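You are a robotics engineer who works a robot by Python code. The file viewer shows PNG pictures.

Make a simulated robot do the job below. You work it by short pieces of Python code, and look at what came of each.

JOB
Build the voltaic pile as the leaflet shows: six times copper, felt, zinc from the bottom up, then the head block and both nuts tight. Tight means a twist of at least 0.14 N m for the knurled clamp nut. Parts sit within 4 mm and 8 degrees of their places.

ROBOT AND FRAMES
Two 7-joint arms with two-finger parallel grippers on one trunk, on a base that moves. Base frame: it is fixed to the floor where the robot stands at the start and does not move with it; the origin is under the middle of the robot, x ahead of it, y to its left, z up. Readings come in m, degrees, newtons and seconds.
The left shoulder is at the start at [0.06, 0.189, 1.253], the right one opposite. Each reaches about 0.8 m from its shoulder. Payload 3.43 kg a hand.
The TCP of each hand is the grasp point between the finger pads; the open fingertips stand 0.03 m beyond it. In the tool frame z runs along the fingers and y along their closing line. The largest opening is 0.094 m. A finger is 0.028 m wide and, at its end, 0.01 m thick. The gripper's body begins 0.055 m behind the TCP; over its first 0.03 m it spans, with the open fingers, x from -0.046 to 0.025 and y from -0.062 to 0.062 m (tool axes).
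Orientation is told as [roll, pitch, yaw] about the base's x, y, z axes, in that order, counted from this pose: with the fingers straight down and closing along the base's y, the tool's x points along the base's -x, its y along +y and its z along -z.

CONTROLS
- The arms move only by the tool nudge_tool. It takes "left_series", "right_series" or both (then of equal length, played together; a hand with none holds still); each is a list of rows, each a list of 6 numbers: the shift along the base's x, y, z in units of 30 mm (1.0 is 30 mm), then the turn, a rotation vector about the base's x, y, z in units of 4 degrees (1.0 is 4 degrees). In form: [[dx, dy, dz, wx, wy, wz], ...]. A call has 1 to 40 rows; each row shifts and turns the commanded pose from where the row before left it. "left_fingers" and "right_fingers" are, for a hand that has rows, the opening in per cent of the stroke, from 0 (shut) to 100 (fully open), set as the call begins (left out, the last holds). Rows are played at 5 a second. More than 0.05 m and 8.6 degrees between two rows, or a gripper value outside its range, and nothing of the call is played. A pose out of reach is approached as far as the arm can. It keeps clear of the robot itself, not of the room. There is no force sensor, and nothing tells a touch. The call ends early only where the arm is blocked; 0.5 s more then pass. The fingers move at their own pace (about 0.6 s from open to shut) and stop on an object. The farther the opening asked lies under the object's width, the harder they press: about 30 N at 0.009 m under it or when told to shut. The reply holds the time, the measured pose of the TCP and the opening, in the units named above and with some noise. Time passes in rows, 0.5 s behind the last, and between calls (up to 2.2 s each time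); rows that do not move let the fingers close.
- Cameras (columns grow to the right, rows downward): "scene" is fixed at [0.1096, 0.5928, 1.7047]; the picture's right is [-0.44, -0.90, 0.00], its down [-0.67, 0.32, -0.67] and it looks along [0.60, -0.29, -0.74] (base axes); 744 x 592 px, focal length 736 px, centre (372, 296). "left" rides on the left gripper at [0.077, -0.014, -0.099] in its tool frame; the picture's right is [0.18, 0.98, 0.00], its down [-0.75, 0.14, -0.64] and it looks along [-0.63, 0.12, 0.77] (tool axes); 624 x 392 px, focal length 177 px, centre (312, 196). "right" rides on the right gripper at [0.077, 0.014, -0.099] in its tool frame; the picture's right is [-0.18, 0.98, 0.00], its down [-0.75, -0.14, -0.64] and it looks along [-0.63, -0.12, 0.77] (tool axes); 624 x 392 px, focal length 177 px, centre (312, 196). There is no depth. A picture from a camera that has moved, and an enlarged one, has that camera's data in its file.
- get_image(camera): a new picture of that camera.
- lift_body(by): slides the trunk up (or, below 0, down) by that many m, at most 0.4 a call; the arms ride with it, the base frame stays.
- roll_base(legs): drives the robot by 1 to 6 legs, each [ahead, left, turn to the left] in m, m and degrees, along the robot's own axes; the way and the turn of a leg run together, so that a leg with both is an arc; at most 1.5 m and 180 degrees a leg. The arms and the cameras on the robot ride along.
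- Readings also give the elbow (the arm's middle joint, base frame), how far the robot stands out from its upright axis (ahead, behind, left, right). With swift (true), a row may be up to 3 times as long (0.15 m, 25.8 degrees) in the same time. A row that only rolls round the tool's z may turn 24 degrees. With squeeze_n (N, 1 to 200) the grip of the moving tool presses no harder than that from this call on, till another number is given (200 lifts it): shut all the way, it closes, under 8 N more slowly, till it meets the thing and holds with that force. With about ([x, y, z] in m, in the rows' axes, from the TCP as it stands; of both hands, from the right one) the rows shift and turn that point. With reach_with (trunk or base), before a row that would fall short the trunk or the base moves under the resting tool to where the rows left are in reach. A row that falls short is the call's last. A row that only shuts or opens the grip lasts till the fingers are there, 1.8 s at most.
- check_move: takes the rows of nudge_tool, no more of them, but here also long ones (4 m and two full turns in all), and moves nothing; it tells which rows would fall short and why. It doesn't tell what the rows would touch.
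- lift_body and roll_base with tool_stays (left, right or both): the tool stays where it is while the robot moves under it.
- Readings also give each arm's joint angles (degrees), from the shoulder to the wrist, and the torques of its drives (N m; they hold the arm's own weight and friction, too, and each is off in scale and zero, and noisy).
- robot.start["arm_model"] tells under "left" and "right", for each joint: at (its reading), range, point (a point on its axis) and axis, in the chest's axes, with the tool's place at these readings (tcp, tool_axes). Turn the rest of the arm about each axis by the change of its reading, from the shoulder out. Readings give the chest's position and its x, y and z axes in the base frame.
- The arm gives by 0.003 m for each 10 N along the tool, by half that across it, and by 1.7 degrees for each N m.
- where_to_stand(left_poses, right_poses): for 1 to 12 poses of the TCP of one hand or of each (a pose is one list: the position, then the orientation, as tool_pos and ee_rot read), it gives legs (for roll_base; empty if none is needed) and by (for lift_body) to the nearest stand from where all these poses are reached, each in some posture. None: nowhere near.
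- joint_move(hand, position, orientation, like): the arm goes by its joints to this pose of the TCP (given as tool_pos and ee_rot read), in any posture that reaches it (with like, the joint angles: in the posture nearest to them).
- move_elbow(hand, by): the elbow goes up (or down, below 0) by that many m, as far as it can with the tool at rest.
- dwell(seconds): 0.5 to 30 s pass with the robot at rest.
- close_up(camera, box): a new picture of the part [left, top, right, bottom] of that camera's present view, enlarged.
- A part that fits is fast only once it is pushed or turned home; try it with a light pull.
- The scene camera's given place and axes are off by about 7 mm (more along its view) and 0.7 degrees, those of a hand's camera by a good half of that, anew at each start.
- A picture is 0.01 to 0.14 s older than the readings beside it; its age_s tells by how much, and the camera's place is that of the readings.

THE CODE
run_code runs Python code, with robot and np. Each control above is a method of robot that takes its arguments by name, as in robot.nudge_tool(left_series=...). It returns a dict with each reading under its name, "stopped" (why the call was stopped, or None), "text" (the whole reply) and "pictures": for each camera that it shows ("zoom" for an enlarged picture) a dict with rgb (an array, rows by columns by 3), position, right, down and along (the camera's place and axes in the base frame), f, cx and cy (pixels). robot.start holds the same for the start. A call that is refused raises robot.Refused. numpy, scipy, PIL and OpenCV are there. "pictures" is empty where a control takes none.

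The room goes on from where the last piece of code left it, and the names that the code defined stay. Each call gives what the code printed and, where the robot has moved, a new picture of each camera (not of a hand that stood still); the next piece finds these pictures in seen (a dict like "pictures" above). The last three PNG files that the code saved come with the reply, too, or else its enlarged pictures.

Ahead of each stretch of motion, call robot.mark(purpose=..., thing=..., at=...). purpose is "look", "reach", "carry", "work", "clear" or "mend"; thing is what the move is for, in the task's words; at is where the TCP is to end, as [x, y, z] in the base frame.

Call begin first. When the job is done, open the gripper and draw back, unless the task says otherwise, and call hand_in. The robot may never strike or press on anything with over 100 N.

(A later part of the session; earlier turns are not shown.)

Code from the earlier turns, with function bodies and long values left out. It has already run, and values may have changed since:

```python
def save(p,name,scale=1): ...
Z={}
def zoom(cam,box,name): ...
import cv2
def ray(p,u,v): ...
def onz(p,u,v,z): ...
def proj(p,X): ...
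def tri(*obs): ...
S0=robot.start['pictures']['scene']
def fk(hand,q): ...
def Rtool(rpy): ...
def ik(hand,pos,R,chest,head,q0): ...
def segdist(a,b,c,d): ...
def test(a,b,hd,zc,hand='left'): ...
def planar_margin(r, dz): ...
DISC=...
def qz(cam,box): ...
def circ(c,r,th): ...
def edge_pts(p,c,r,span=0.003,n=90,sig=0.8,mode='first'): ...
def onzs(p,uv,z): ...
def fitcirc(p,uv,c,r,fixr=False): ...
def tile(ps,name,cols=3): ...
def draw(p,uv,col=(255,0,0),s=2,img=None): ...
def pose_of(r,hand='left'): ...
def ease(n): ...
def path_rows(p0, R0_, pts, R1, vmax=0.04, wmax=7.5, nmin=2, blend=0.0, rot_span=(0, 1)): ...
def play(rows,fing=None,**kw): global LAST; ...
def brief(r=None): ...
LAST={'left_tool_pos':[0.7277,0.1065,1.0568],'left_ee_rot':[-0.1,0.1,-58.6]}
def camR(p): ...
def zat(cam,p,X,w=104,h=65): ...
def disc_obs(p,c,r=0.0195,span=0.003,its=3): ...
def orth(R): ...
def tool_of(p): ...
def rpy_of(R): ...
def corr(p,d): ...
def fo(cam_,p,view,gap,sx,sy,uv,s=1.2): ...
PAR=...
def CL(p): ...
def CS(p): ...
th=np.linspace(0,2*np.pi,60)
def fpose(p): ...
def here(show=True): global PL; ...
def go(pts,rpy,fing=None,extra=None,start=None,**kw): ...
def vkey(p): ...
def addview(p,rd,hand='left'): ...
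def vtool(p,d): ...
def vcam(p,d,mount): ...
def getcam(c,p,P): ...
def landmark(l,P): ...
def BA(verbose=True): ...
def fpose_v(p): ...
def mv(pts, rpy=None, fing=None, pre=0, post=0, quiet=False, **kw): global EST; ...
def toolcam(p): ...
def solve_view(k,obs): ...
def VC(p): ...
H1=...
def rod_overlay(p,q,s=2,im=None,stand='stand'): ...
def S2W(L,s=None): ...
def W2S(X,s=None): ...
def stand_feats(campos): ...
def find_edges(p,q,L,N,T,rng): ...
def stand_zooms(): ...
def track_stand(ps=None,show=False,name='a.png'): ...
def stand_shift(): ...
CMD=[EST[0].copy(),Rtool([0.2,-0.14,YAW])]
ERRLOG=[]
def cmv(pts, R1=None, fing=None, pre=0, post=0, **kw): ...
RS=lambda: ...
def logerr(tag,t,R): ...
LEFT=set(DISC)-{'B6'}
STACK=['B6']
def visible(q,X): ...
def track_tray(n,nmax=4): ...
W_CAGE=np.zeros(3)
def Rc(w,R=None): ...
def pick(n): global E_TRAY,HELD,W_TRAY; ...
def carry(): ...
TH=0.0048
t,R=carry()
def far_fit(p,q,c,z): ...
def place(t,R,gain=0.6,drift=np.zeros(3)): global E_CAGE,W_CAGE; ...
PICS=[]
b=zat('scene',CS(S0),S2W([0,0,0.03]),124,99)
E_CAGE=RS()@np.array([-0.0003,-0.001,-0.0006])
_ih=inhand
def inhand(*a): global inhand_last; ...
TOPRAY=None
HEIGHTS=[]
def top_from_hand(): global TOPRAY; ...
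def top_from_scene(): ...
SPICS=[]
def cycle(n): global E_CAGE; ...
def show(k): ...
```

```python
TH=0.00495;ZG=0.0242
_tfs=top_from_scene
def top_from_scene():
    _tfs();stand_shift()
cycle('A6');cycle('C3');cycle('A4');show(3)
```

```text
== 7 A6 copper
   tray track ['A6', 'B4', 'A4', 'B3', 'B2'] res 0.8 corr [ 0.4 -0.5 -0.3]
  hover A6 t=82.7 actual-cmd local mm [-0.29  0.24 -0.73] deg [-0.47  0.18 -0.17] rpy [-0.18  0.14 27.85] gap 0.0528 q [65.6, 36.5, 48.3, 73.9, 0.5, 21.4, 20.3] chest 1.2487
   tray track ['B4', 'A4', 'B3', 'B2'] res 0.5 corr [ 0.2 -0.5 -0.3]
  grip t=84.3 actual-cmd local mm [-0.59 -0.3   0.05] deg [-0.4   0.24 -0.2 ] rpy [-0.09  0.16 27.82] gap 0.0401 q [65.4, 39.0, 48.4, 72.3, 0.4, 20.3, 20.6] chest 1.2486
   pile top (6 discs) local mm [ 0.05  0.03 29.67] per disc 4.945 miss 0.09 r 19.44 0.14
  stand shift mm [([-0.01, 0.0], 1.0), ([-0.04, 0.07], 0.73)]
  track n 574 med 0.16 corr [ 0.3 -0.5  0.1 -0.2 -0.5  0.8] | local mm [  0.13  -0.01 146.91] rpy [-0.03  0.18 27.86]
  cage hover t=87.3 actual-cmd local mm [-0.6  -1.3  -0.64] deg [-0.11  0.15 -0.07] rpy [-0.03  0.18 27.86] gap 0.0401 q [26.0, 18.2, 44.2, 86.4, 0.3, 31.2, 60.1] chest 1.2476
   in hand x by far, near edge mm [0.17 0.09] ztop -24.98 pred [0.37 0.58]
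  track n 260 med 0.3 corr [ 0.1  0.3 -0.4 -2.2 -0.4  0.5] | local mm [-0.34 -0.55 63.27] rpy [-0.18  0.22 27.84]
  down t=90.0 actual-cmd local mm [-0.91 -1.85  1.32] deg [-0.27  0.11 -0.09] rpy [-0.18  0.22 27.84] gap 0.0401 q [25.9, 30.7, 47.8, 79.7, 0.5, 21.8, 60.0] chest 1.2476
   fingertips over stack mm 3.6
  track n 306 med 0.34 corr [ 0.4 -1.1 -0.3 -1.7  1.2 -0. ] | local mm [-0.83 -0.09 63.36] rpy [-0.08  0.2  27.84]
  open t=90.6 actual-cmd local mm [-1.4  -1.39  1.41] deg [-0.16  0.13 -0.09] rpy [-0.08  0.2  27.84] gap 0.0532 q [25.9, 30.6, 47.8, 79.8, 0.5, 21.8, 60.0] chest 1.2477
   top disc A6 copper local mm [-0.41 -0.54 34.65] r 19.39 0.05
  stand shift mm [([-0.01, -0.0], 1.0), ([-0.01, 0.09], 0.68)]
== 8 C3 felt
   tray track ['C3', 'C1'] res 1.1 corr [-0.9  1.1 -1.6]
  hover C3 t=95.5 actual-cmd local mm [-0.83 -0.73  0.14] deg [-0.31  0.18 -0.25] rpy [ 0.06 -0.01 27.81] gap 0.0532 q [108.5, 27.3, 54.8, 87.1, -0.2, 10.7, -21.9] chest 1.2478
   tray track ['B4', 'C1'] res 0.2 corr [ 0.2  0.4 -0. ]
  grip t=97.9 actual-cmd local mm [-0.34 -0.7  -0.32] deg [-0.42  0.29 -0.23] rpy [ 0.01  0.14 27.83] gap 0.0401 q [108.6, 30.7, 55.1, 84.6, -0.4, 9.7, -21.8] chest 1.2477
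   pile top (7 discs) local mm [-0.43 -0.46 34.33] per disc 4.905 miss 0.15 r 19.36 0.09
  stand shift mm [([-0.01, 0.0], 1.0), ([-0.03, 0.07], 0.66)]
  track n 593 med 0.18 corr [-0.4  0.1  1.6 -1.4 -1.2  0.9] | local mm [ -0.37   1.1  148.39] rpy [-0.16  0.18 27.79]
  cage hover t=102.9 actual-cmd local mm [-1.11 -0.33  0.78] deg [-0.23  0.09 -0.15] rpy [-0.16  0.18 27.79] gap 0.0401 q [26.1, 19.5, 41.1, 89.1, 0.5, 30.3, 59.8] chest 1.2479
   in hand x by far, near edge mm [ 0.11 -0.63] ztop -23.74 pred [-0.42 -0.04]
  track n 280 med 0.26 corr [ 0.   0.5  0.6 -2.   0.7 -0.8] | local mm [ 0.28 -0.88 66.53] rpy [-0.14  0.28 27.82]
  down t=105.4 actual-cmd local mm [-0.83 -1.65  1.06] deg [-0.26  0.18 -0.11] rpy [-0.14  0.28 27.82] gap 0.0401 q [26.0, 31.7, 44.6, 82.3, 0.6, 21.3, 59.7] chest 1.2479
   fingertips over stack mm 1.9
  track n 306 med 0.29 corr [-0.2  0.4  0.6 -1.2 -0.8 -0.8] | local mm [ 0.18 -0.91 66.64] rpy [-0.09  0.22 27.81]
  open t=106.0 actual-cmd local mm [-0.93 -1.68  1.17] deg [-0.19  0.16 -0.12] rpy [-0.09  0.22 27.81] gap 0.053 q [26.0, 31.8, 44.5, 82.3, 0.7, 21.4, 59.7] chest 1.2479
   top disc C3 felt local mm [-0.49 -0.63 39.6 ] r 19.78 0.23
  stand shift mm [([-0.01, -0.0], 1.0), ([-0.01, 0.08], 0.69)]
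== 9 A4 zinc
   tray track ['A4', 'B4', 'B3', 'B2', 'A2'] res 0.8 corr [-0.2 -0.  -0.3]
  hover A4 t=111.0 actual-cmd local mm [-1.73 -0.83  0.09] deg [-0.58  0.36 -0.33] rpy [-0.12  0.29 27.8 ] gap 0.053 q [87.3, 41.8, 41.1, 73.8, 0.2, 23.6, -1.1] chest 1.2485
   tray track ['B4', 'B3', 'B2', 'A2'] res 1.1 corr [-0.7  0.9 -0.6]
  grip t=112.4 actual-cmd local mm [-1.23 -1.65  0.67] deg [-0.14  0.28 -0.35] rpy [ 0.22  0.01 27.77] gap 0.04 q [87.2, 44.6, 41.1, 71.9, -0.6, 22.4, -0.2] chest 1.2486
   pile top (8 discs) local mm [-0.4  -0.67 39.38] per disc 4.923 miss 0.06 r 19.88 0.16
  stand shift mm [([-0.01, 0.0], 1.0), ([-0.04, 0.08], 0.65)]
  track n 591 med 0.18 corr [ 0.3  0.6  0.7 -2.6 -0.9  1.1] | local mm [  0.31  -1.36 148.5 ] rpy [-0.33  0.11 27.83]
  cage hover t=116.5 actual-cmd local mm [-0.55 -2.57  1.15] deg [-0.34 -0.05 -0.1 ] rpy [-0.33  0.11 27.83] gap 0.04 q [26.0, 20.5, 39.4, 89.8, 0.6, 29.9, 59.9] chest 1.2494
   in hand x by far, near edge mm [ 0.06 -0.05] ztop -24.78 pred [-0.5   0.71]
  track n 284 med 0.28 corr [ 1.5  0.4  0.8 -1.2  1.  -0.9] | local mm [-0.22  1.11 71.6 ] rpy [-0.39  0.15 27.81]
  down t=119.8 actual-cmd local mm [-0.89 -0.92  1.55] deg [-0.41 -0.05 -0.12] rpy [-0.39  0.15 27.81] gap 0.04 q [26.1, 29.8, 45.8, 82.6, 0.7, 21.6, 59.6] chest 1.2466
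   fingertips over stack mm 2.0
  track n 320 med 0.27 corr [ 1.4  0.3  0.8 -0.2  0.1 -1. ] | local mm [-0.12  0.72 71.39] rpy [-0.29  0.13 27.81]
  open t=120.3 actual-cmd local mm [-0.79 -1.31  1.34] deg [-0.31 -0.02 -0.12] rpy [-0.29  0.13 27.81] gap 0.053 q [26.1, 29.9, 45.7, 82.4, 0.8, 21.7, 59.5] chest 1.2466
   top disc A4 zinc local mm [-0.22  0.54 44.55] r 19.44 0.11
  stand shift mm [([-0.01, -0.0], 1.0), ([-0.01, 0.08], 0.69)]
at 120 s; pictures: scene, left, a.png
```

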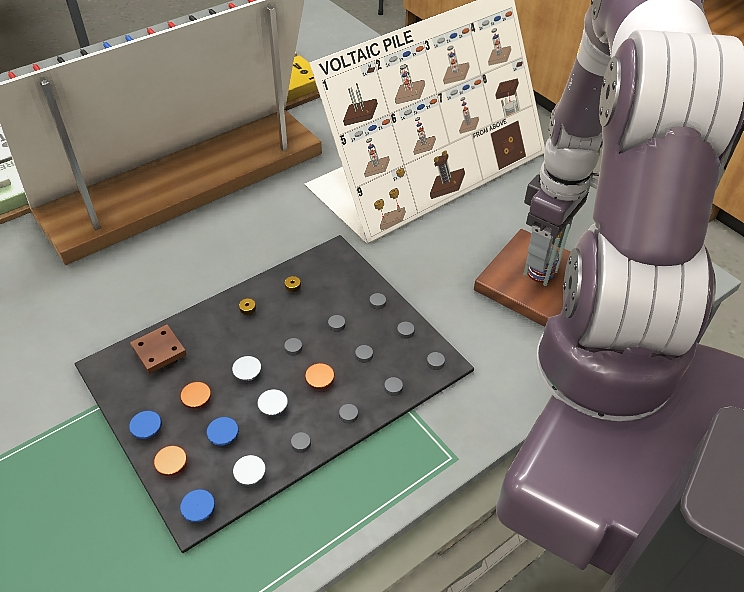

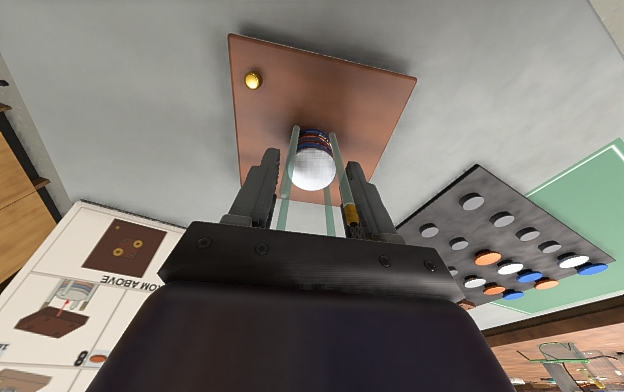

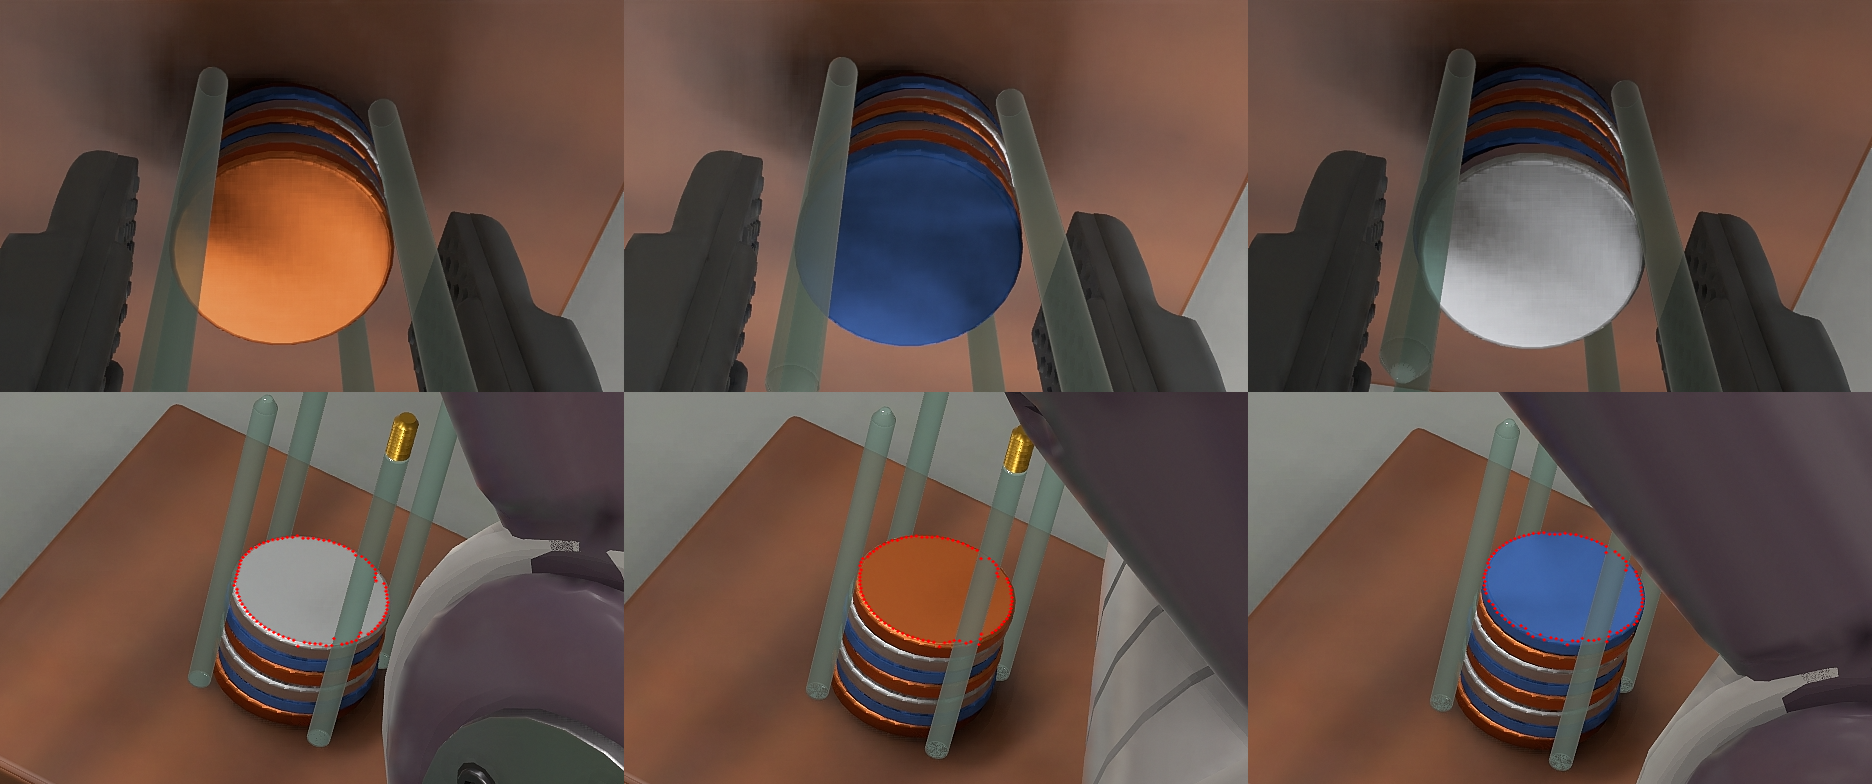

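```python
TH=0.00493
place.__defaults__=(0.4,np.zeros(3))
cycle('B4');cycle('B2');cycle('B3');show(3)
```

```text
== 10 B4 copper
   tray track ['B4', 'C2', 'B2', 'C1'] res 0.7 corr [ 1.1  0.4 -0.6]
  hover B4 t=124.7 actual-cmd local mm [-0.82  0.5   1.35] deg [-0.22  0.24 -0.08] rpy [ 0.2  -0.14 28.11] gap 0.053 q [91.2, 30.9, 50.4, 85.0, -0.8, 13.5, -3.8] chest 1.2467
   tray track ['C2', 'B2', 'C1'] res 1.1 corr [-0.2  0.3 -0.1]
  grip t=127.3 actual-cmd local mm [-2.07 -0.94  1.3 ] deg [-0.32  0.06 -0.2 ] rpy [ 0.02 -0.25 27.99] gap 0.0399 q [91.0, 34.0, 50.9, 83.2, -0.1, 11.7, -4.3] chest 1.2467
   pile top (9 discs) local mm [-0.29  0.64 44.43] per disc 4.936 miss 0.09 r 19.43 0.14
  stand shift mm [([-0.01, 0.0], 1.0), ([-0.05, 0.09], 0.65)]
  track n 557 med 0.19 corr [ 1.4  0.4 -0.9 -1.5  0.4  0.2] | local mm [  1.24  -0.93 148.02] rpy [-0.18  0.33 27.8 ]
  cage hover t=131.3 actual-cmd local mm [ 0.45 -2.41  1.02] deg [-0.32  0.2  -0.13] rpy [-0.18  0.33 27.8 ] gap 0.0399 q [26.2, 20.4, 39.9, 89.2, 0.8, 30.5, 59.4] chest 1.2477
   in hand x by far, near edge mm [0.58 0.5 ] ztop -24.15 pred [1.15 1.43]
  track n 307 med 0.3 corr [ 1.3 -0.9  1.  -2.7 -0.5  0.1] | local mm [-0.65  0.69 75.6 ] rpy [-0.49  0.13 27.79]
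  down t=134.2 actual-cmd local mm [-0.62 -1.16  0.65] deg [-0.5  -0.11 -0.14] rpy [-0.49  0.13 27.79] gap 0.0399 q [26.1, 30.2, 43.7, 84.4, 0.9, 21.4, 59.4] chest 1.2477
   fingertips over stack mm 1.2
  track n 337 med 0.26 corr [ 1.3 -1.   1.  -1.1 -0.3  0.4] | local mm [-0.63  0.5  75.6 ] rpy [-0.34  0.15 27.8 ]
  open t=134.8 actual-cmd local mm [-0.6  -1.35  0.65] deg [-0.37 -0.02 -0.13] rpy [-0.34  0.15 27.8 ] gap 0.0531 q [26.1, 30.3, 43.6, 84.4, 1.0, 21.6, 59.4] chest 1.2477
   top disc B4 copper local mm [-0.22  0.21 49.3 ] r 19.38 0.06
  stand shift mm [([-0.01, -0.0], 1.0), ([-0.01, 0.06], 0.7)]
== 11 B2 felt
   tray track ['B2', 'C2', 'B3', 'C1', 'A3'] res 0.8 corr [-0.9 -0.9 -0.1]
  hover B2 t=140.6 actual-cmd local mm [-0.95  0.27  1.6 ] deg [-0.33  0.33 -0.29] rpy [ 0.04  0.07 27.81] gap 0.0531 q [110.5, 43.4, 40.3, 69.6, -0.1, 26.7, -24.1] chest 1.2471
   tray track ['C2', 'B3', 'C1'] res 0.7 corr [-0.2  0.8  0.8]
  grip t=142.2 actual-cmd local mm [-1.44 -0.12 -0.19] deg [-0.61 -0.06 -0.34] rpy [-0.39 -0.15 27.76] gap 0.0398 q [110.7, 47.5, 40.4, 67.1, 1.0, 24.9, -25.3] chest 1.2513
   pile top (10 discs) local mm [ 0.11  0.32 48.68] per disc 4.868 miss 0.01 r 15.41 0.22
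  stand shift mm [([-9.14, -0.53], 0.67), ([-0.04, 0.1], 0.67)]
  track n 585 med 0.19 corr [ 0.2 -0.9  0.6 -0.6  0.6 -0.3] | local mm [ -0.64   0.75 148.04] rpy [-0.18  0.03 27.79]
  cage hover t=147.7 actual-cmd local mm [-1.08 -0.88  0.97] deg [-0.18 -0.06 -0.14] rpy [-0.18  0.03 27.79] gap 0.0398 q [26.0, 20.6, 40.3, 89.7, 0.3, 29.3, 60.1] chest 1.2523
   in hand x by far, near edge mm [0.71 0.1 ] ztop -22.41 pred [0.44 0.54]
  track n 307 med 0.22 corr [-0.2  0.4 -0.3 -1.9  0.   0.6] | local mm [-0.79 -0.08 80.58] rpy [-0.17  0.03 27.79]
  down t=149.9 actual-cmd local mm [-1.24 -1.41  0.64] deg [-0.17 -0.05 -0.14] rpy [-0.17  0.03 27.79] gap 0.0398 q [25.9, 30.5, 43.3, 84.4, 0.3, 21.7, 60.1] chest 1.2523
   fingertips over stack mm 1.3
  track n 341 med 0.2 corr [ 1.2 -0.2  0.1 -1.6 -0.9 -0.7] | local mm [-0.7  -0.21 81.08] rpy [-0.11  0.05 27.8 ]
  open t=150.5 actual-cmd local mm [-1.15 -1.54  1.14] deg [-0.12 -0.   -0.13] rpy [-0.11  0.05 27.8 ] gap 0.0529 q [25.9, 30.4, 43.3, 84.4, 0.4, 21.9, 60.1] chest 1.2523
   top disc B2 felt local mm [-0.46  0.11 54.23] r 19.77 0.24
  stand shift mm [([-0.01, -0.0], 1.0), ([0.01, 0.07], 0.7)]
== 12 B3 zinc
   tray track ['B3', 'C2', 'C1', 'B1'] res 1.1 corr [-1.   0.6 -1. ]
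  hover B3 t=156.1 actual-cmd local mm [-1.33 -0.32  0.87] deg [-0.39  0.08 -0.11] rpy [-0.15 -0.16 28.05] gap 0.0529 q [101.9, 38.0, 44.4, 79.8, 0.8, 17.7, -16.0] chest 1.2521
   tray track ['C2', 'C1'] res 0.7 corr [0.4 0.2 0.2]
  grip t=157.6 actual-cmd local mm [-1.13 -1.28  0.2 ] deg [-0.43  0.12 -0.09] rpy [-0.17 -0.11 28.07] gap 0.04 q [101.8, 41.0, 44.5, 77.8, 0.8, 16.6, -15.9] chest 1.2521
   pile top (11 discs) local mm [ 0.3   0.14 53.29] per disc 4.844 miss 0.19 r 19.32 0.51
  stand shift mm [([-0.01, 0.0], 1.0), ([-0.03, 0.08], 0.66)]
  track n 576 med 0.19 corr [ 1.2  0.9 -0.2 -1.   0.3 -0.2] | local mm [ -0.17  -0.35 148.18] rpy [-0.16  0.26 27.61]
  cage hover t=162.7 actual-cmd local mm [-0.96 -1.74  1.04] deg [-0.26  0.15 -0.32] rpy [-0.16  0.26 27.61] gap 0.04 q [26.0, 20.5, 40.6, 89.0, 0.7, 29.9, 59.5] chest 1.2513
   in hand x by far, near edge mm [-0.32 -0.33] ztop -23.53 pred [-0.24  1.03]
  track n 321 med 0.18 corr [-0.1  1.5  0.4 -1.2 -1.   0.6] | local mm [ 0.12  0.05 85.98] rpy [-0.15  0.31 27.62]
  down t=164.8 actual-cmd local mm [-0.94 -1.48  1.19] deg [-0.28  0.2  -0.31] rpy [-0.15  0.31 27.62] gap 0.04 q [26.1, 29.4, 43.5, 84.4, 0.8, 22.7, 59.3] chest 1.2513
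   fingertips over stack mm 1.8
  track n 351 med 0.17 corr [ 0.   1.5  0.4 -0.6 -1.3  0.8] | local mm [ 0.32 -0.32 86.02] rpy [-0.1   0.3  27.63]
  open t=165.4 actual-cmd local mm [-0.74 -1.84  1.23] deg [-0.23  0.22 -0.3 ] rpy [-0.1   0.3  27.63] gap 0.0531 q [26.1, 29.5, 43.5, 84.3, 0.9, 22.8, 59.2] chest 1.2513
   top disc B3 zinc local mm [ 0.03 -0.37 59.16] r 19.42 0.11
  stand shift mm [([-0.01, -0.0], 1.0), ([-0.0, 0.08], 0.7)]
at 165 s; pictures: scene, left, a.png
```

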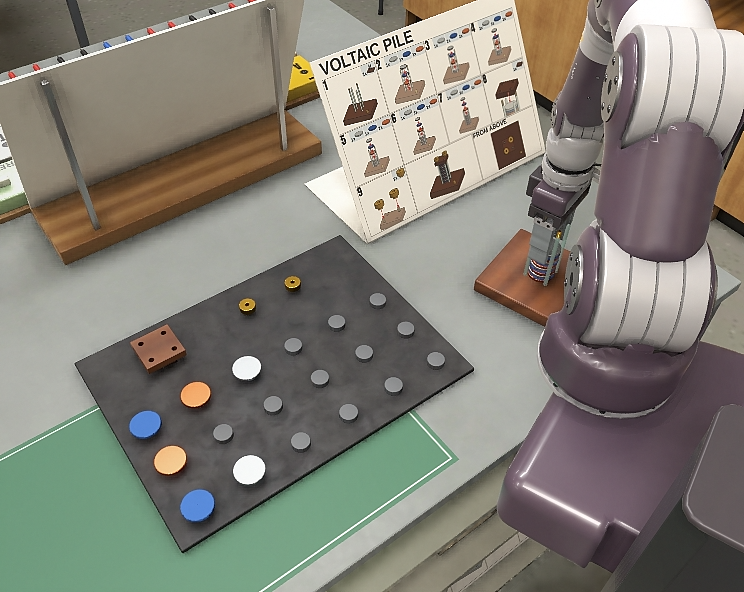

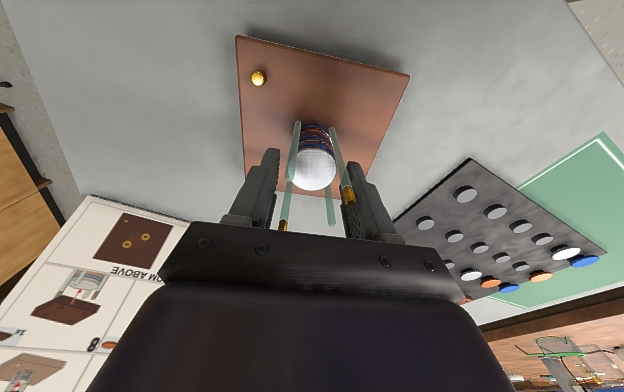

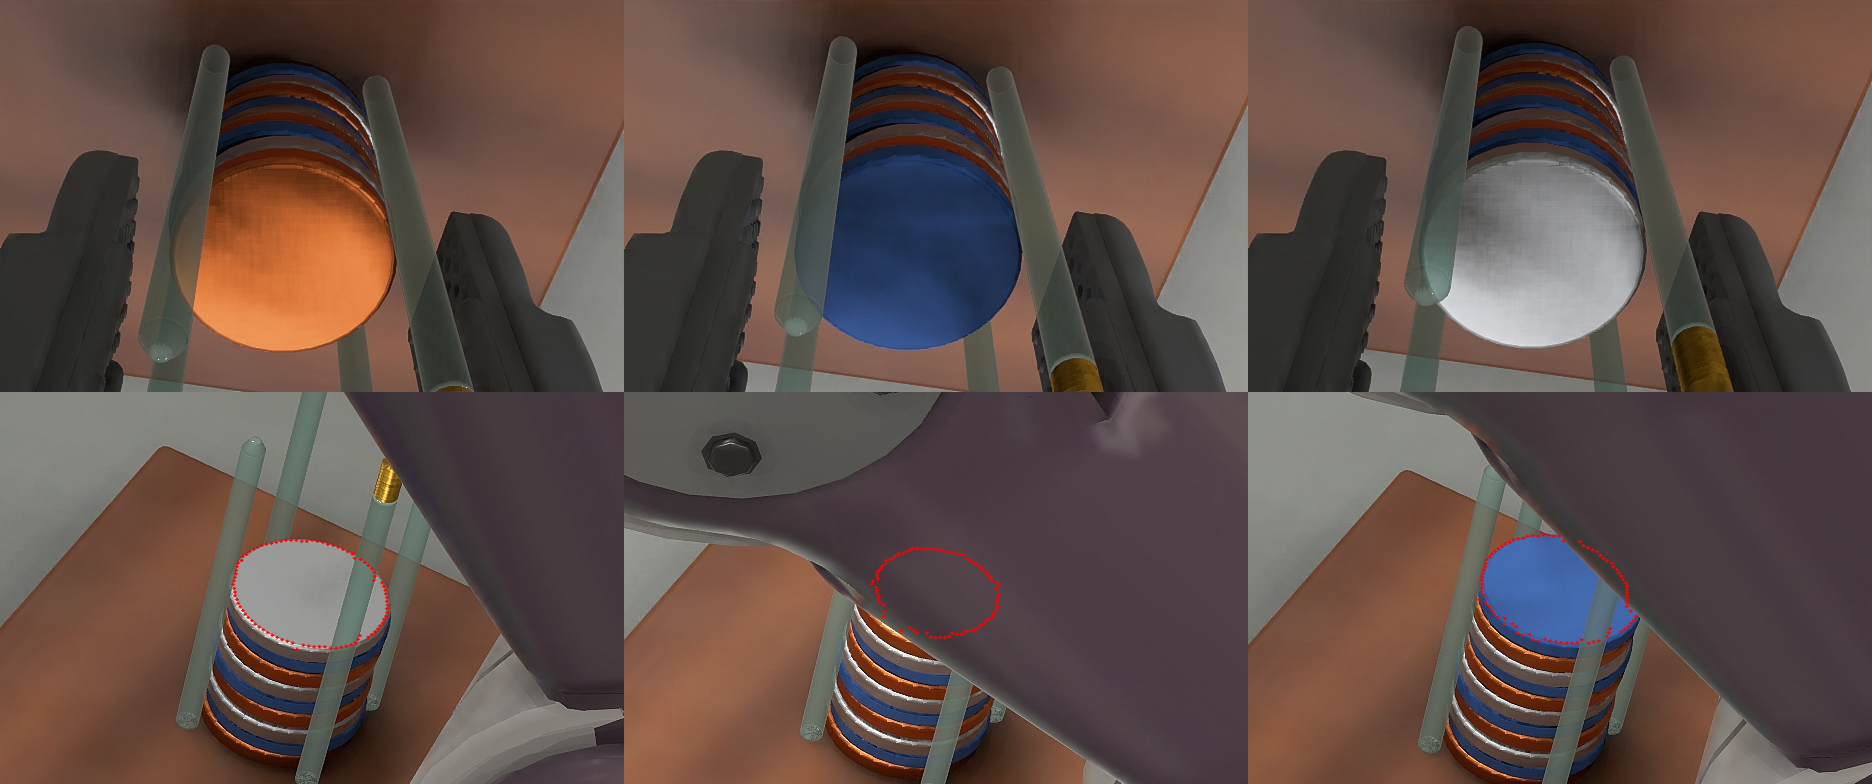

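```python
def top_from_scene(): pass
FAR={'block':onz(CS(Z['blk1']),286,273,0.884),'nutA':onz(CS(Z['nut1']),434,188,0.876),'nutB':onz(CS(Z['nut1']),166,322,0.876)};print(FAR)
FARP=[]
_tt=track_tray
def track_tray(n,nmax=4):
    out=_tt(n,nmax)
    if n:
        q=VC(PL)
        for k,X in FAR.items():
            if visible(q,X): FARP.append((k,n,zat('left',q,X)))
    return out
def show(k): tile(PICS[-k:],'a.png',k)
cycle('A2');cycle('C1');cycle('A3');show(3)
print([(a,b) for a,b,c in FARP])
if FARP: tile([c['rgb'] for a,b,c in FARP],'b.png',3)
```

```text
{'block': array([0.8054, 0.5783, 0.884 ]), 'nutA': array([0.8479, 0.358 , 0.876 ]), 'nutB': array([0.8333, 0.4365, 0.876 ])}
== 13 A2 copper
   tray track ['A2', 'A3', 'B1'] res 1.6 corr [-0.1  0.2 -0.1]
  hover A2 t=171.4 actual-cmd local mm [-1.85  0.17 -0.34] deg [-0.38  0.16  0.05] rpy [-0.03 -0.01 28.15] gap 0.0531 q [105.1, 56.3, 29.9, 57.9, 0.0, 35.7, -18.5] chest 1.2525
   tray track ['A3', 'B1'] res 0.4 corr [-1.2  0.5 -0.6]
  grip t=173.0 actual-cmd local mm [-1.17  0.99 -0.32] deg [-0.53  0.29  0.06] rpy [-0.09  0.18 28.16] gap 0.0402 q [105.1, 59.4, 29.3, 55.8, 0.1, 35.6, -18.6] chest 1.2525
  track n 573 med 0.17 corr [ 0.7  0.9 -0.6 -0.1  0.  -0.1] | local mm [ -1.2   -0.01 147.85] rpy [-0.05  0.08 28.09]
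  cage hover t=178.6 actual-cmd local mm [-2.07 -1.51  0.84] deg [-0.08  0.05  0.16] rpy [-0.05  0.08 28.09] gap 0.0402 q [25.8, 21.2, 39.1, 90.3, 0.2, 29.3, 60.6] chest 1.2522
   in hand x by far, near edge mm [-0.51 -0.46] ztop -24.22 pred [-0.62 -0.78]
  track n 350 med 0.18 corr [ 0.6  0.7  0.1 -1.5  0.3  0.6] | local mm [ 0.12 -0.03 92.01] rpy [-0.07  0.04 28.08]
  down t=180.7 actual-cmd local mm [-1.52 -1.53  2.09] deg [-0.08  0.    0.15] rpy [-0.07  0.04 28.08] gap 0.0402 q [26.0, 29.3, 41.8, 86.1, 0.3, 22.9, 60.4] chest 1.2522
   fingertips over stack mm 2.8
  track n 354 med 0.2 corr [ 1.7 -0.8  0.3 -1.5 -1.  -1.7] | local mm [ 0.44 -0.31 91.6 ] rpy [ 0.01  0.11 27.6 ]
  open t=181.5 actual-cmd local mm [-1.2  -1.81  1.68] deg [-0.04  0.1  -0.33] rpy [ 0.01  0.11 27.6 ] gap 0.0532 q [26.0, 29.4, 41.7, 85.9, 0.3, 23.0, 59.9] chest 1.2522
   top disc A2 copper local mm [ 0.08 -0.32 64.09] r 19.38 0.05
  stand shift mm [([-0.01, -0.0], 1.0), ([0.0, 0.07], 0.7)]
== 14 C1 felt
   tray track ['C1', 'C2', 'A3'] res 0.9 corr [-0.1  1.  -1.5]
  hover C1 t=187.6 actual-cmd local mm [-2.05  0.41  0.48] deg [-0.51 -0.04  0.09] rpy [-0.22 -0.12 28.08] gap 0.0532 q [124.8, 45.7, 38.6, 68.5, 0.4, 27.1, -38.6] chest 1.2499
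   tray track ['C2', 'A3'] res 0.4 corr [-0.1  0.9 -0.4]
  grip t=189.1 actual-cmd local mm [-2.04 -0.97  0.06] deg [-0.24 -0.18  0.07] rpy [-0.05 -0.37 28.07] gap 0.0401 q [124.6, 48.2, 38.9, 67.1, 0.5, 25.5, -38.4] chest 1.2499
  track n 570 med 0.2 corr [ 0.5 -1.2 -0.5 -0.  -1.4 -1. ] | local mm [  0.22   1.01 147.67] rpy [-0.4   0.02 28.08]
  cage hover t=195.0 actual-cmd local mm [-1.11 -0.5   0.9 ] deg [-0.36 -0.17  0.15] rpy [-0.4   0.02 28.08] gap 0.0401 q [26.2, 20.3, 40.4, 89.7, 0.5, 29.3, 60.0] chest 1.2501
   in hand x by far, near edge mm [ 0.26 -0.14] ztop -23.78 pred [-0.17  1.4 ]
  track n 352 med 0.19 corr [ 0.9 -0.4 -0.1 -1.5 -1.3  0.3] | local mm [ 0.15  0.88 95.32] rpy [-0.37  0.1  28.08]
  down t=196.7 actual-cmd local mm [-1.05 -0.22  0.52] deg [-0.37 -0.09  0.15] rpy [-0.37  0.1  28.08] gap 0.0401 q [26.1, 27.7, 43.0, 85.9, 0.6, 23.1, 60.0] chest 1.2502
   fingertips over stack mm 1.2
  track n 366 med 0.18 corr [ 0.  -0.3  0.4 -0.4  0.5 -2.7] | local mm [-0.25  0.39 95.44] rpy [-0.28  0.1  27.78]
  open t=197.3 actual-cmd local mm [-1.46 -0.71  0.65] deg [-0.3  -0.04 -0.15] rpy [-0.28  0.1  27.78] gap 0.053 q [26.1, 27.7, 42.9, 85.8, 0.6, 23.3, 59.7] chest 1.2502
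   top disc C1 felt local mm [ 0.44  0.76 69.02] r 19.75 0.16
  stand shift mm [([-0.01, -0.0], 1.0), ([0.0, 0.07], 0.7)]
== 15 A3 zinc
   tray track ['A3', 'B1', 'A1'] res 0.9 corr [ 0.8  0.2 -1.1]
  hover A3 t=202.8 actual-cmd local mm [-0.97  0.24  0.09] deg [-0.46 -0.17 -0.15] rpy [-0.13 -0.2  27.77] gap 0.053 q [96.9, 47.7, 36.4, 67.8, 0.3, 27.9, -10.9] chest 1.2506
   tray track ['B1', 'A1'] res 0.6 corr [-0.2 -0.2 -1.2]
  grip t=204.6 actual-cmd local mm [-2.07 -1.08  0.34] deg [-0.43 -0.09 -0.18] rpy [-0.06 -0.15 27.74] gap 0.0399 q [96.8, 50.0, 36.6, 66.6, 0.3, 26.7, -10.8] chest 1.2506
  track n 548 med 0.18 corr [ 1.1 -0.4 -0.7 -1.   0.1 -1. ] | local mm [  0.66  -1.98 148.55] rpy [-0.17  0.32 27.84]
  cage hover t=209.1 actual-cmd local mm [-0.55 -2.91  1.52] deg [-0.3   0.2  -0.09] rpy [-0.17  0.32 27.84] gap 0.0399 q [26.0, 21.5, 38.6, 90.1, 0.7, 29.8, 59.7] chest 1.2504
   in hand x by far, near edge mm [0.42 0.42] ztop -24.45 pred [1.03 1.35]
  track n 376 med 0.17 corr [ 1.1 -1.1 -0.1 -1.   0.7 -1.5] | local mm [ -0.83  -0.17 100.54] rpy [-0.42  0.11 27.81]
  down t=211.5 actual-cmd local mm [-1.53 -1.9   1.44] deg [-0.43 -0.1  -0.12] rpy [-0.42  0.11 27.81] gap 0.0399 q [26.0, 27.7, 41.3, 87.2, 0.8, 23.4, 59.6] chest 1.2504
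   fingertips over stack mm 1.5
  track n 386 med 0.19 corr [ 1.1 -1.  -0.  -0.8  0.6 -1.4] | local mm [ -0.93  -0.1  100.46] rpy [-0.34  0.15 27.83]
  open t=212.1 actual-cmd local mm [-1.62 -1.82  1.36] deg [-0.37 -0.02 -0.1 ] rpy [-0.34  0.15 27.83] gap 0.053 q [26.0, 27.7, 41.3, 87.3, 0.9, 23.5, 59.6] chest 1.2503
   top disc A3 zinc local mm [-0.06 -0.4  73.95] r 19.44 0.06
  stand shift mm [([-0.01, -0.0], 1.0), ([-0.0, 0.08], 0.7)]
[('nutB', 'A2'), ('nutB', 'C1'), ('nutA', 'A3')]
at 212 s; pictures: scene, left, a.png, b.png
```

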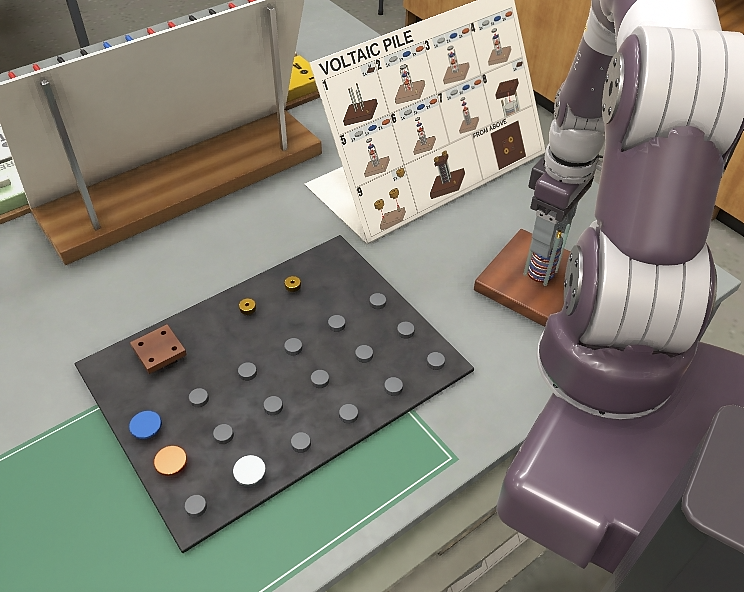

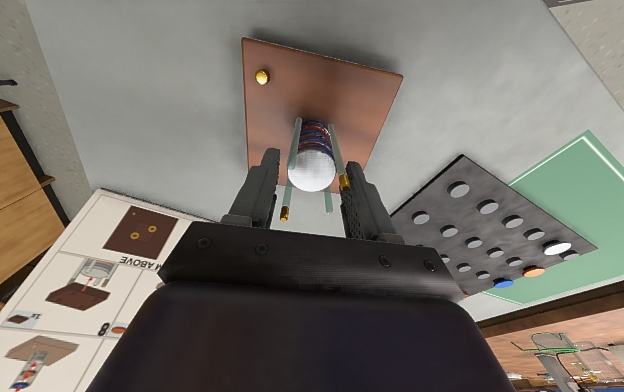

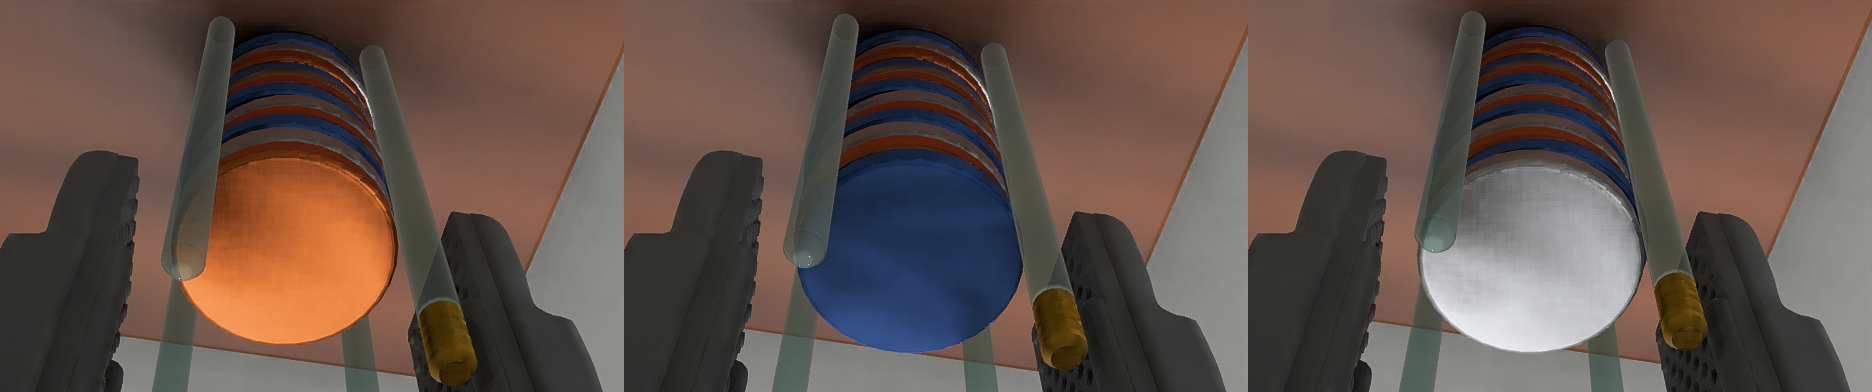

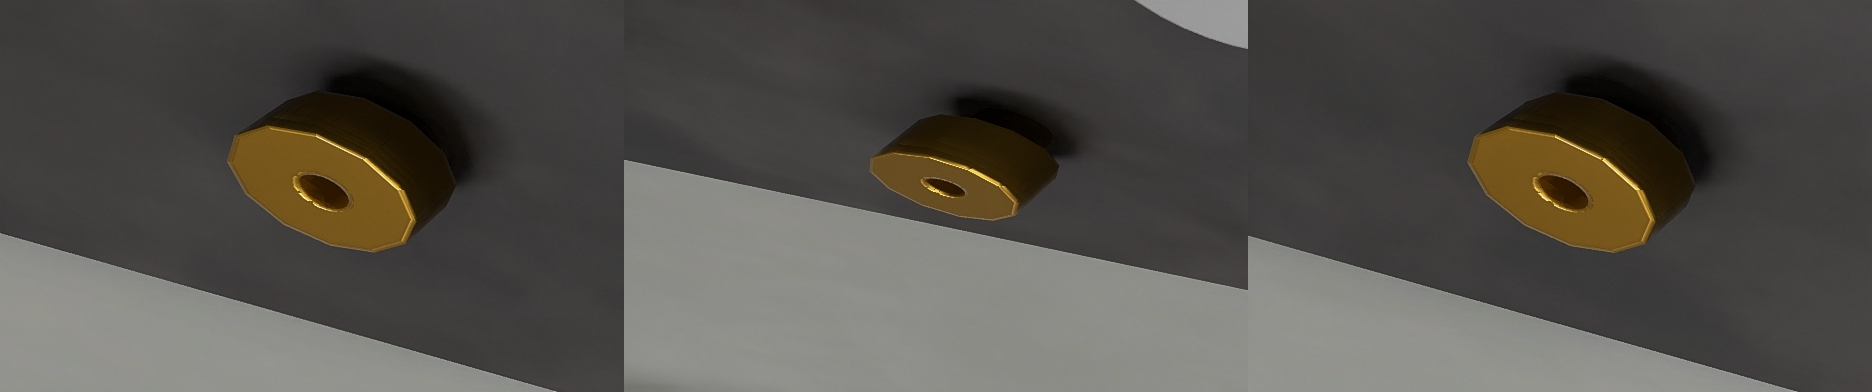

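```python
PED={};ZP=PAR['zd'][0]-0.0049
def map_ped():
    for n in DISC:
        if n in LEFT or n in PED: continue
        X=np.r_[PAR[n],ZP];p=zat('scene',CS(S0),X,124,99);c=X.copy();r=0.012
        for it in range(3):
            uv,ths=edge_pts(CS(p),c,r,span=0.004 if it==0 else 0.002,mode='max',sig=1.2);c,r,e=fitcirc(CS(p),uv,c,r)
        print(n,np.round((c-X)[:2]*1000,1),round(r*1000,2),np.median(np.abs(e)).round(2),end=' | ')
        if np.median(np.abs(e))<0.2 and abs(r-.012)<0.002: PED[n]=(c,r)
    print()
map_ped()
def track_tray(n,nmax=5):
    here(False);k=addview(PL,LAST);obs=[];q=VC(PL)
    pos=lambda m:landmark(('disc',m),PAR) if m in LEFT else PED[m][0]
    cand=sorted([m for m in DISC if m!=n and (m in LEFT or m in PED) and visible(q,pos(m)) and (n or np.linalg.norm(pos(m)[:2]-CMD[0][:2])>0.02)],key=lambda m:np.linalg.norm(PAR[m]-q['position'][:2]))[:nmax]
    for m in ([n] if n else [])+cand:
        X=pos(m);sz=np.ptp(proj(q,circ(X,.026,th)),axis=0);w=max(104,sz[0],sz[1]*1.6);p=zat('left',q,X,int(w),int(w/1.6))
        if m in LEFT: c,r,e,uv=disc_obs(VC(p),X,span=0.004);r0=0.0196
        else:
            c=X.copy();r=r0=PED[m][1]
            for it in range(3):
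                uv,ths=edge_pts(VC(p),c,r,span=0.003 if it==0 else 0.0015,mode='max',sig=1.2);c,r,e=fitcirc(VC(p),uv,c,r)
        if abs(r-r0)<0.0005 and np.median(np.abs(e))<0.3: obs.append((p,X,proj(VC(p),c),1.2 if m in LEFT else 1.8,m))
        else: print('   poor fit',m,round(r,4),np.median(np.abs(e)).round(2))
    rr=solve_view(k,[o[:4] for o in obs]);t,R=fpose_v(PL);c=None
    if n:
        assert obs[0][4]==n;c=onz(VC(obs[0][0]),*obs[0][2],obs[0][1][2])
        for kk,X in FAR.items():
            if visible(VC(PL),X): FARP.append((kk,n,zat('left',VC(PL),X,*((136,85) if kk=='block' else (104,65)))))
    print('   tray track',[o[4] for o in obs],'res',np.abs(rr).max().round(1) if len(obs) else None,'corr',np.round(PAR[k][:3]*1000,1))
    return t,R,c
G=landmark(('disc','A1'),PAR)+[0,0,ZG]
print(robot.check_move(left_series=path_rows(CMD[0],CMD[1],[CMD[0]+[0,0,.08],G+[0,0,.07],G],CMD[1],vmax=0.045))['text'])
cycle('B1');show(1)
```

```text
A2 [-1.2 -2.8] 12.59 0.06 | A3 [-0.3 -0.1] 12.59 0.06 | A4 [-0.2 -0.1] 12.58 0.06 | A5 [-0.3 -0.1] 12.61 0.06 | A6 [0. 1.] 12.62 0.06 | B2 [-0.1 -0.1] 12.55 0.06 | B3 [-0.1 -0.1] 12.57 0.07 | B4 [-0.2 -0.1] 12.59 0.06 | B5 [-0.1 -0.2] 12.59 0.07 | B6 [ 0.1 -0. ] 12.63 0.07 | C1 [4.4 2.3] 12.59 0.06 | C3 [-0.1 -0.1] 12.54 0.05 | C4 [4.7 1.7] 12.56 0.07 | C5 [-0.3 -0.1] 12.59 0.06 | C6 [-0.3 -0. ] 12.61 0.06 | 
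every row is in reach
== 16 B1 copper
   tray track ['B1', 'C1', 'B2', 'B3', 'A3'] res 1.2 corr [-0.9 -0.3  0. ]
  hover B1 t=218.3 actual-cmd local mm [-1.67 -0.21 -0.19] deg [-0.54  0.02 -0.15] rpy [-0.05  0.11 27.85] gap 0.053 q [117.0, 54.8, 31.4, 58.5, 0.0, 35.4, -30.7] chest 1.2499
   tray track ['C1', 'B2', 'B3', 'A2', 'A3'] res 0.4 corr [-0.2  0.7 -1. ]
  grip t=219.7 actual-cmd local mm [-1.97 -0.05 -0.11] deg [-0.35 -0.06 -0.2 ] rpy [ 0.09 -0.05 27.8 ] gap 0.0401 q [117.1, 57.4, 31.2, 56.9, -0.1, 34.3, -30.7] chest 1.2499
  track n 555 med 0.19 corr [ 0.5 -0.2  0.2 -2.  -1.1 -2.1] | local mm [  0.31   0.12 147.77] rpy [-0.34  0.13 27.81]
  cage hover t=225.9 actual-cmd local mm [-0.81 -1.55  0.99] deg [-0.36 -0.04 -0.12] rpy [-0.34  0.13 27.81] gap 0.0401 q [26.1, 20.9, 39.2, 90.4, 0.6, 29.3, 59.6] chest 1.2495
   in hand x by far, near edge mm [0.24 0.13] ztop -24.28 pred [ 0.28 -0.2 ]
  track n 400 med 0.18 corr [ 0.7  0.2 -1.2 -1.6 -0.6 -0.1] | local mm [ -0.49   0.71 105.71] rpy [-0.28  0.17 27.8 ]
  down t=227.4 actual-cmd local mm [-1.38 -0.91  1.16] deg [-0.33  0.02 -0.13] rpy [-0.28  0.17 27.8 ] gap 0.0401 q [26.1, 26.6, 41.4, 87.6, 0.8, 24.2, 59.6] chest 1.2495
   fingertips over stack mm 1.8
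  track n 402 med 0.18 corr [ 0.7  0.2 -1.3 -1.4 -0.7  0. ] | local mm [ -0.45   0.58 105.84] rpy [-0.23  0.2  27.82]
  open t=228.0 actual-cmd local mm [-1.34 -1.05  1.28] deg [-0.3   0.07 -0.12] rpy [-0.23  0.2  27.82] gap 0.0533 q [26.1, 26.7, 41.3, 87.5, 0.8, 24.4, 59.6] chest 1.2495
   top disc B1 copper local mm [-0.6   0.47 78.88] r 19.36 0.05
  stand shift mm [([-0.01, -0.0], 1.0), ([-0.02, 0.07], 0.69)]
at 228 s; pictures: scene, left, a.png
```

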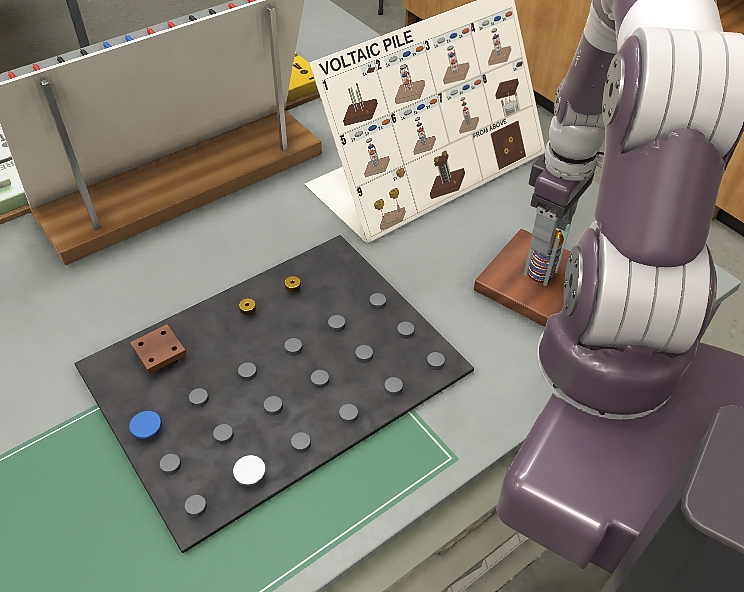

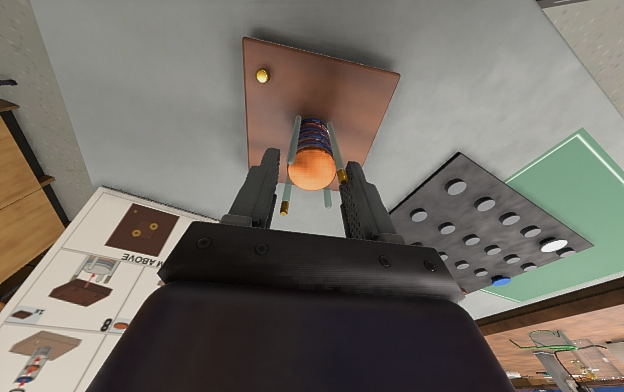

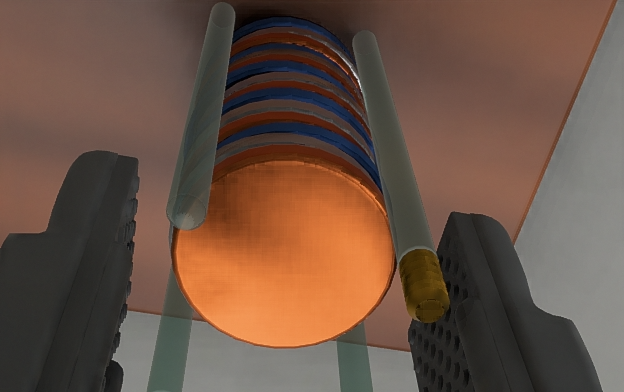

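```python
cycle('A1');cycle('C2');show(2)
print([(a,b) for a,b,c in FARP],[DISC[n][0] for n in STACK])
bl=[c['rgb'] for a,b,c in FARP if a=='block']
if bl: tile([cv2.resize(x,None,fx=2,fy=2,interpolation=cv2.INTER_CUBIC) for x in bl],'b.png',1)
b=zat('scene',CS(S0),S2W([0,0,0.06]),124,99);save(b,'c.png',1.5)
```

```text
== 17 A1 felt
   tray track ['A1', 'A2', 'A3'] res 0.7 corr [-1.7 -0.6 -0.1]
  hover A1 t=234.3 actual-cmd local mm [-1.16  0.3   1.95] deg [-0.31  0.22 -0.17] rpy [ 0.27  0.12 27.87] gap 0.0533 q [111.8, 66.9, 21.7, 44.9, -0.4, 46.4, -25.2] chest 1.2499
   tray track ['A2', 'A3'] res 0.6 corr [-0.4 -0.4 -0.3]
  grip t=235.8 actual-cmd local mm [-1.47 -0.06  2.37] deg [-0.4   0.31 -0.18] rpy [ 0.24  0.24 27.86] gap 0.0401 q [111.8, 70.0, 21.1, 43.2, -0.4, 45.8, -25.1] chest 1.2499
  track n 557 med 0.17 corr [-0.5 -0.7  0.4 -1.2 -0.4 -0. ] | local mm [  0.09  -0.28 147.93] rpy [-0.18  0.06 27.82]
  cage hover t=241.8 actual-cmd local mm [-1.02 -1.73  1.07] deg [-0.19 -0.03 -0.11] rpy [-0.18  0.06 27.82] gap 0.0401 q [26.0, 20.5, 39.9, 89.7, 0.3, 29.8, 60.1] chest 1.2491
   in hand x by far, near edge mm [0.9  0.26] ztop -24.62 pred [0.41 0.26]
  track n 425 med 0.17 corr [ 0.8 -0.2 -0.3 -0.7 -0.3 -0.6] | local mm [ -0.41  -0.75 110.84] rpy [-0.17  0.04 27.82]
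  down t=243.1 actual-cmd local mm [-1.14 -2.31  1.43] deg [-0.17 -0.04 -0.11] rpy [-0.17  0.04 27.82] gap 0.0401 q [25.9, 25.6, 41.8, 87.2, 0.3, 25.3, 60.2] chest 1.2491
   fingertips over stack mm 2.0
  track n 423 med 0.18 corr [ 0.9 -0.3 -0.2 -0.8 -0.8 -0.5] | local mm [ -0.32  -0.83 110.98] rpy [-0.16  0.05 27.83]
  open t=243.9 actual-cmd local mm [-1.04 -2.39  1.57] deg [-0.16 -0.03 -0.1 ] rpy [-0.16  0.05 27.83] gap 0.0528 q [25.9, 25.6, 41.7, 87.1, 0.3, 25.4, 60.1] chest 1.2491
   top disc A1 felt local mm [-0.68 -0.84 83.81] r 20.32 0.13
  stand shift mm [([-0.01, -0.0], 1.0), ([-0.0, 0.06], 0.7)]
== 18 C2 zinc
   tray track ['C2', 'C3', 'C4', 'B3', 'B4', 'A4'] res 1.2 corr [-1.5  0.1 -0.1]
  hover C2 t=249.4 actual-cmd local mm [-0.69  0.66  0.3 ] deg [-0.49  0.01 -0.27] rpy [-0.12 -0.05 27.81] gap 0.0528 q [117.6, 37.2, 44.8, 80.1, 0.2, 17.8, -31.4] chest 1.2498
   tray track ['C3', 'C4', 'B3', 'B4', 'A4'] res 0.8 corr [-0.6  0.7 -0.1]
  grip t=251.0 actual-cmd local mm [-1.69 -0.17 -0.05] deg [-0.52  0.08 -0.22] rpy [-0.11  0.03 27.85] gap 0.0401 q [117.6, 39.8, 45.2, 78.6, 0.1, 16.4, -31.3] chest 1.2498
  track n 556 med 0.2 corr [ 0.6 -0.4  0.  -0.  -0.3 -0.1] | local mm [  1.02  -0.99 146.81] rpy [-0.28  0.25 27.88]
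  cage hover t=256.5 actual-cmd local mm [-0.08 -2.72  0.01] deg [-0.37  0.09 -0.05] rpy [-0.28  0.25 27.88] gap 0.0401 q [26.2, 20.6, 40.2, 89.1, 0.8, 29.9, 59.6] chest 1.2495
   in hand x by far, near edge mm [0.86 0.74] ztop -23.85 pred [1.02 0.88]
  track n 440 med 0.19 corr [-0.3  0.6 -0.1 -2.6 -0.2 -0.4] | local mm [  0.1   -0.81 115.91] rpy [-0.24  0.23 27.89]
  down t=257.7 actual-cmd local mm [-0.1  -2.95  0.51] deg [-0.32  0.09 -0.04] rpy [-0.24  0.23 27.89] gap 0.0401 q [26.1, 24.7, 41.9, 87.1, 0.8, 26.1, 59.6] chest 1.2495
   fingertips over stack mm 2.1
  track n 432 med 0.19 corr [-0.3  0.6 -0.  -2.9 -0.3 -0.4] | local mm [  0.15  -0.64 115.86] rpy [-0.24  0.26 27.9 ]
  open t=258.2 actual-cmd local mm [-0.06 -2.77  0.46] deg [-0.34  0.12 -0.03] rpy [-0.24  0.26 27.9 ] gap 0.0532 q [26.1, 24.8, 41.9, 87.1, 0.9, 26.2, 59.5] chest 1.2495
   top disc C2 zinc local mm [ 0.68 -0.62 88.74] r 19.45 0.09
  stand shift mm [([-0.01, -0.0], 1.0), ([0.01, 0.07], 0.7)]
[('nutB', 'A2'), ('nutB', 'C1'), ('nutA', 'A3'), ('nutB', 'B1'), ('nutA', 'C2')] ['copper', 'felt', 'zinc', 'copper', 'felt', 'zinc', 'copper', 'felt', 'zinc', 'copper', 'felt', 'zinc', 'copper', 'felt', 'zinc', 'copper', 'felt', 'zinc']
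at 258 s; pictures: scene, left, a.png, c.png
```

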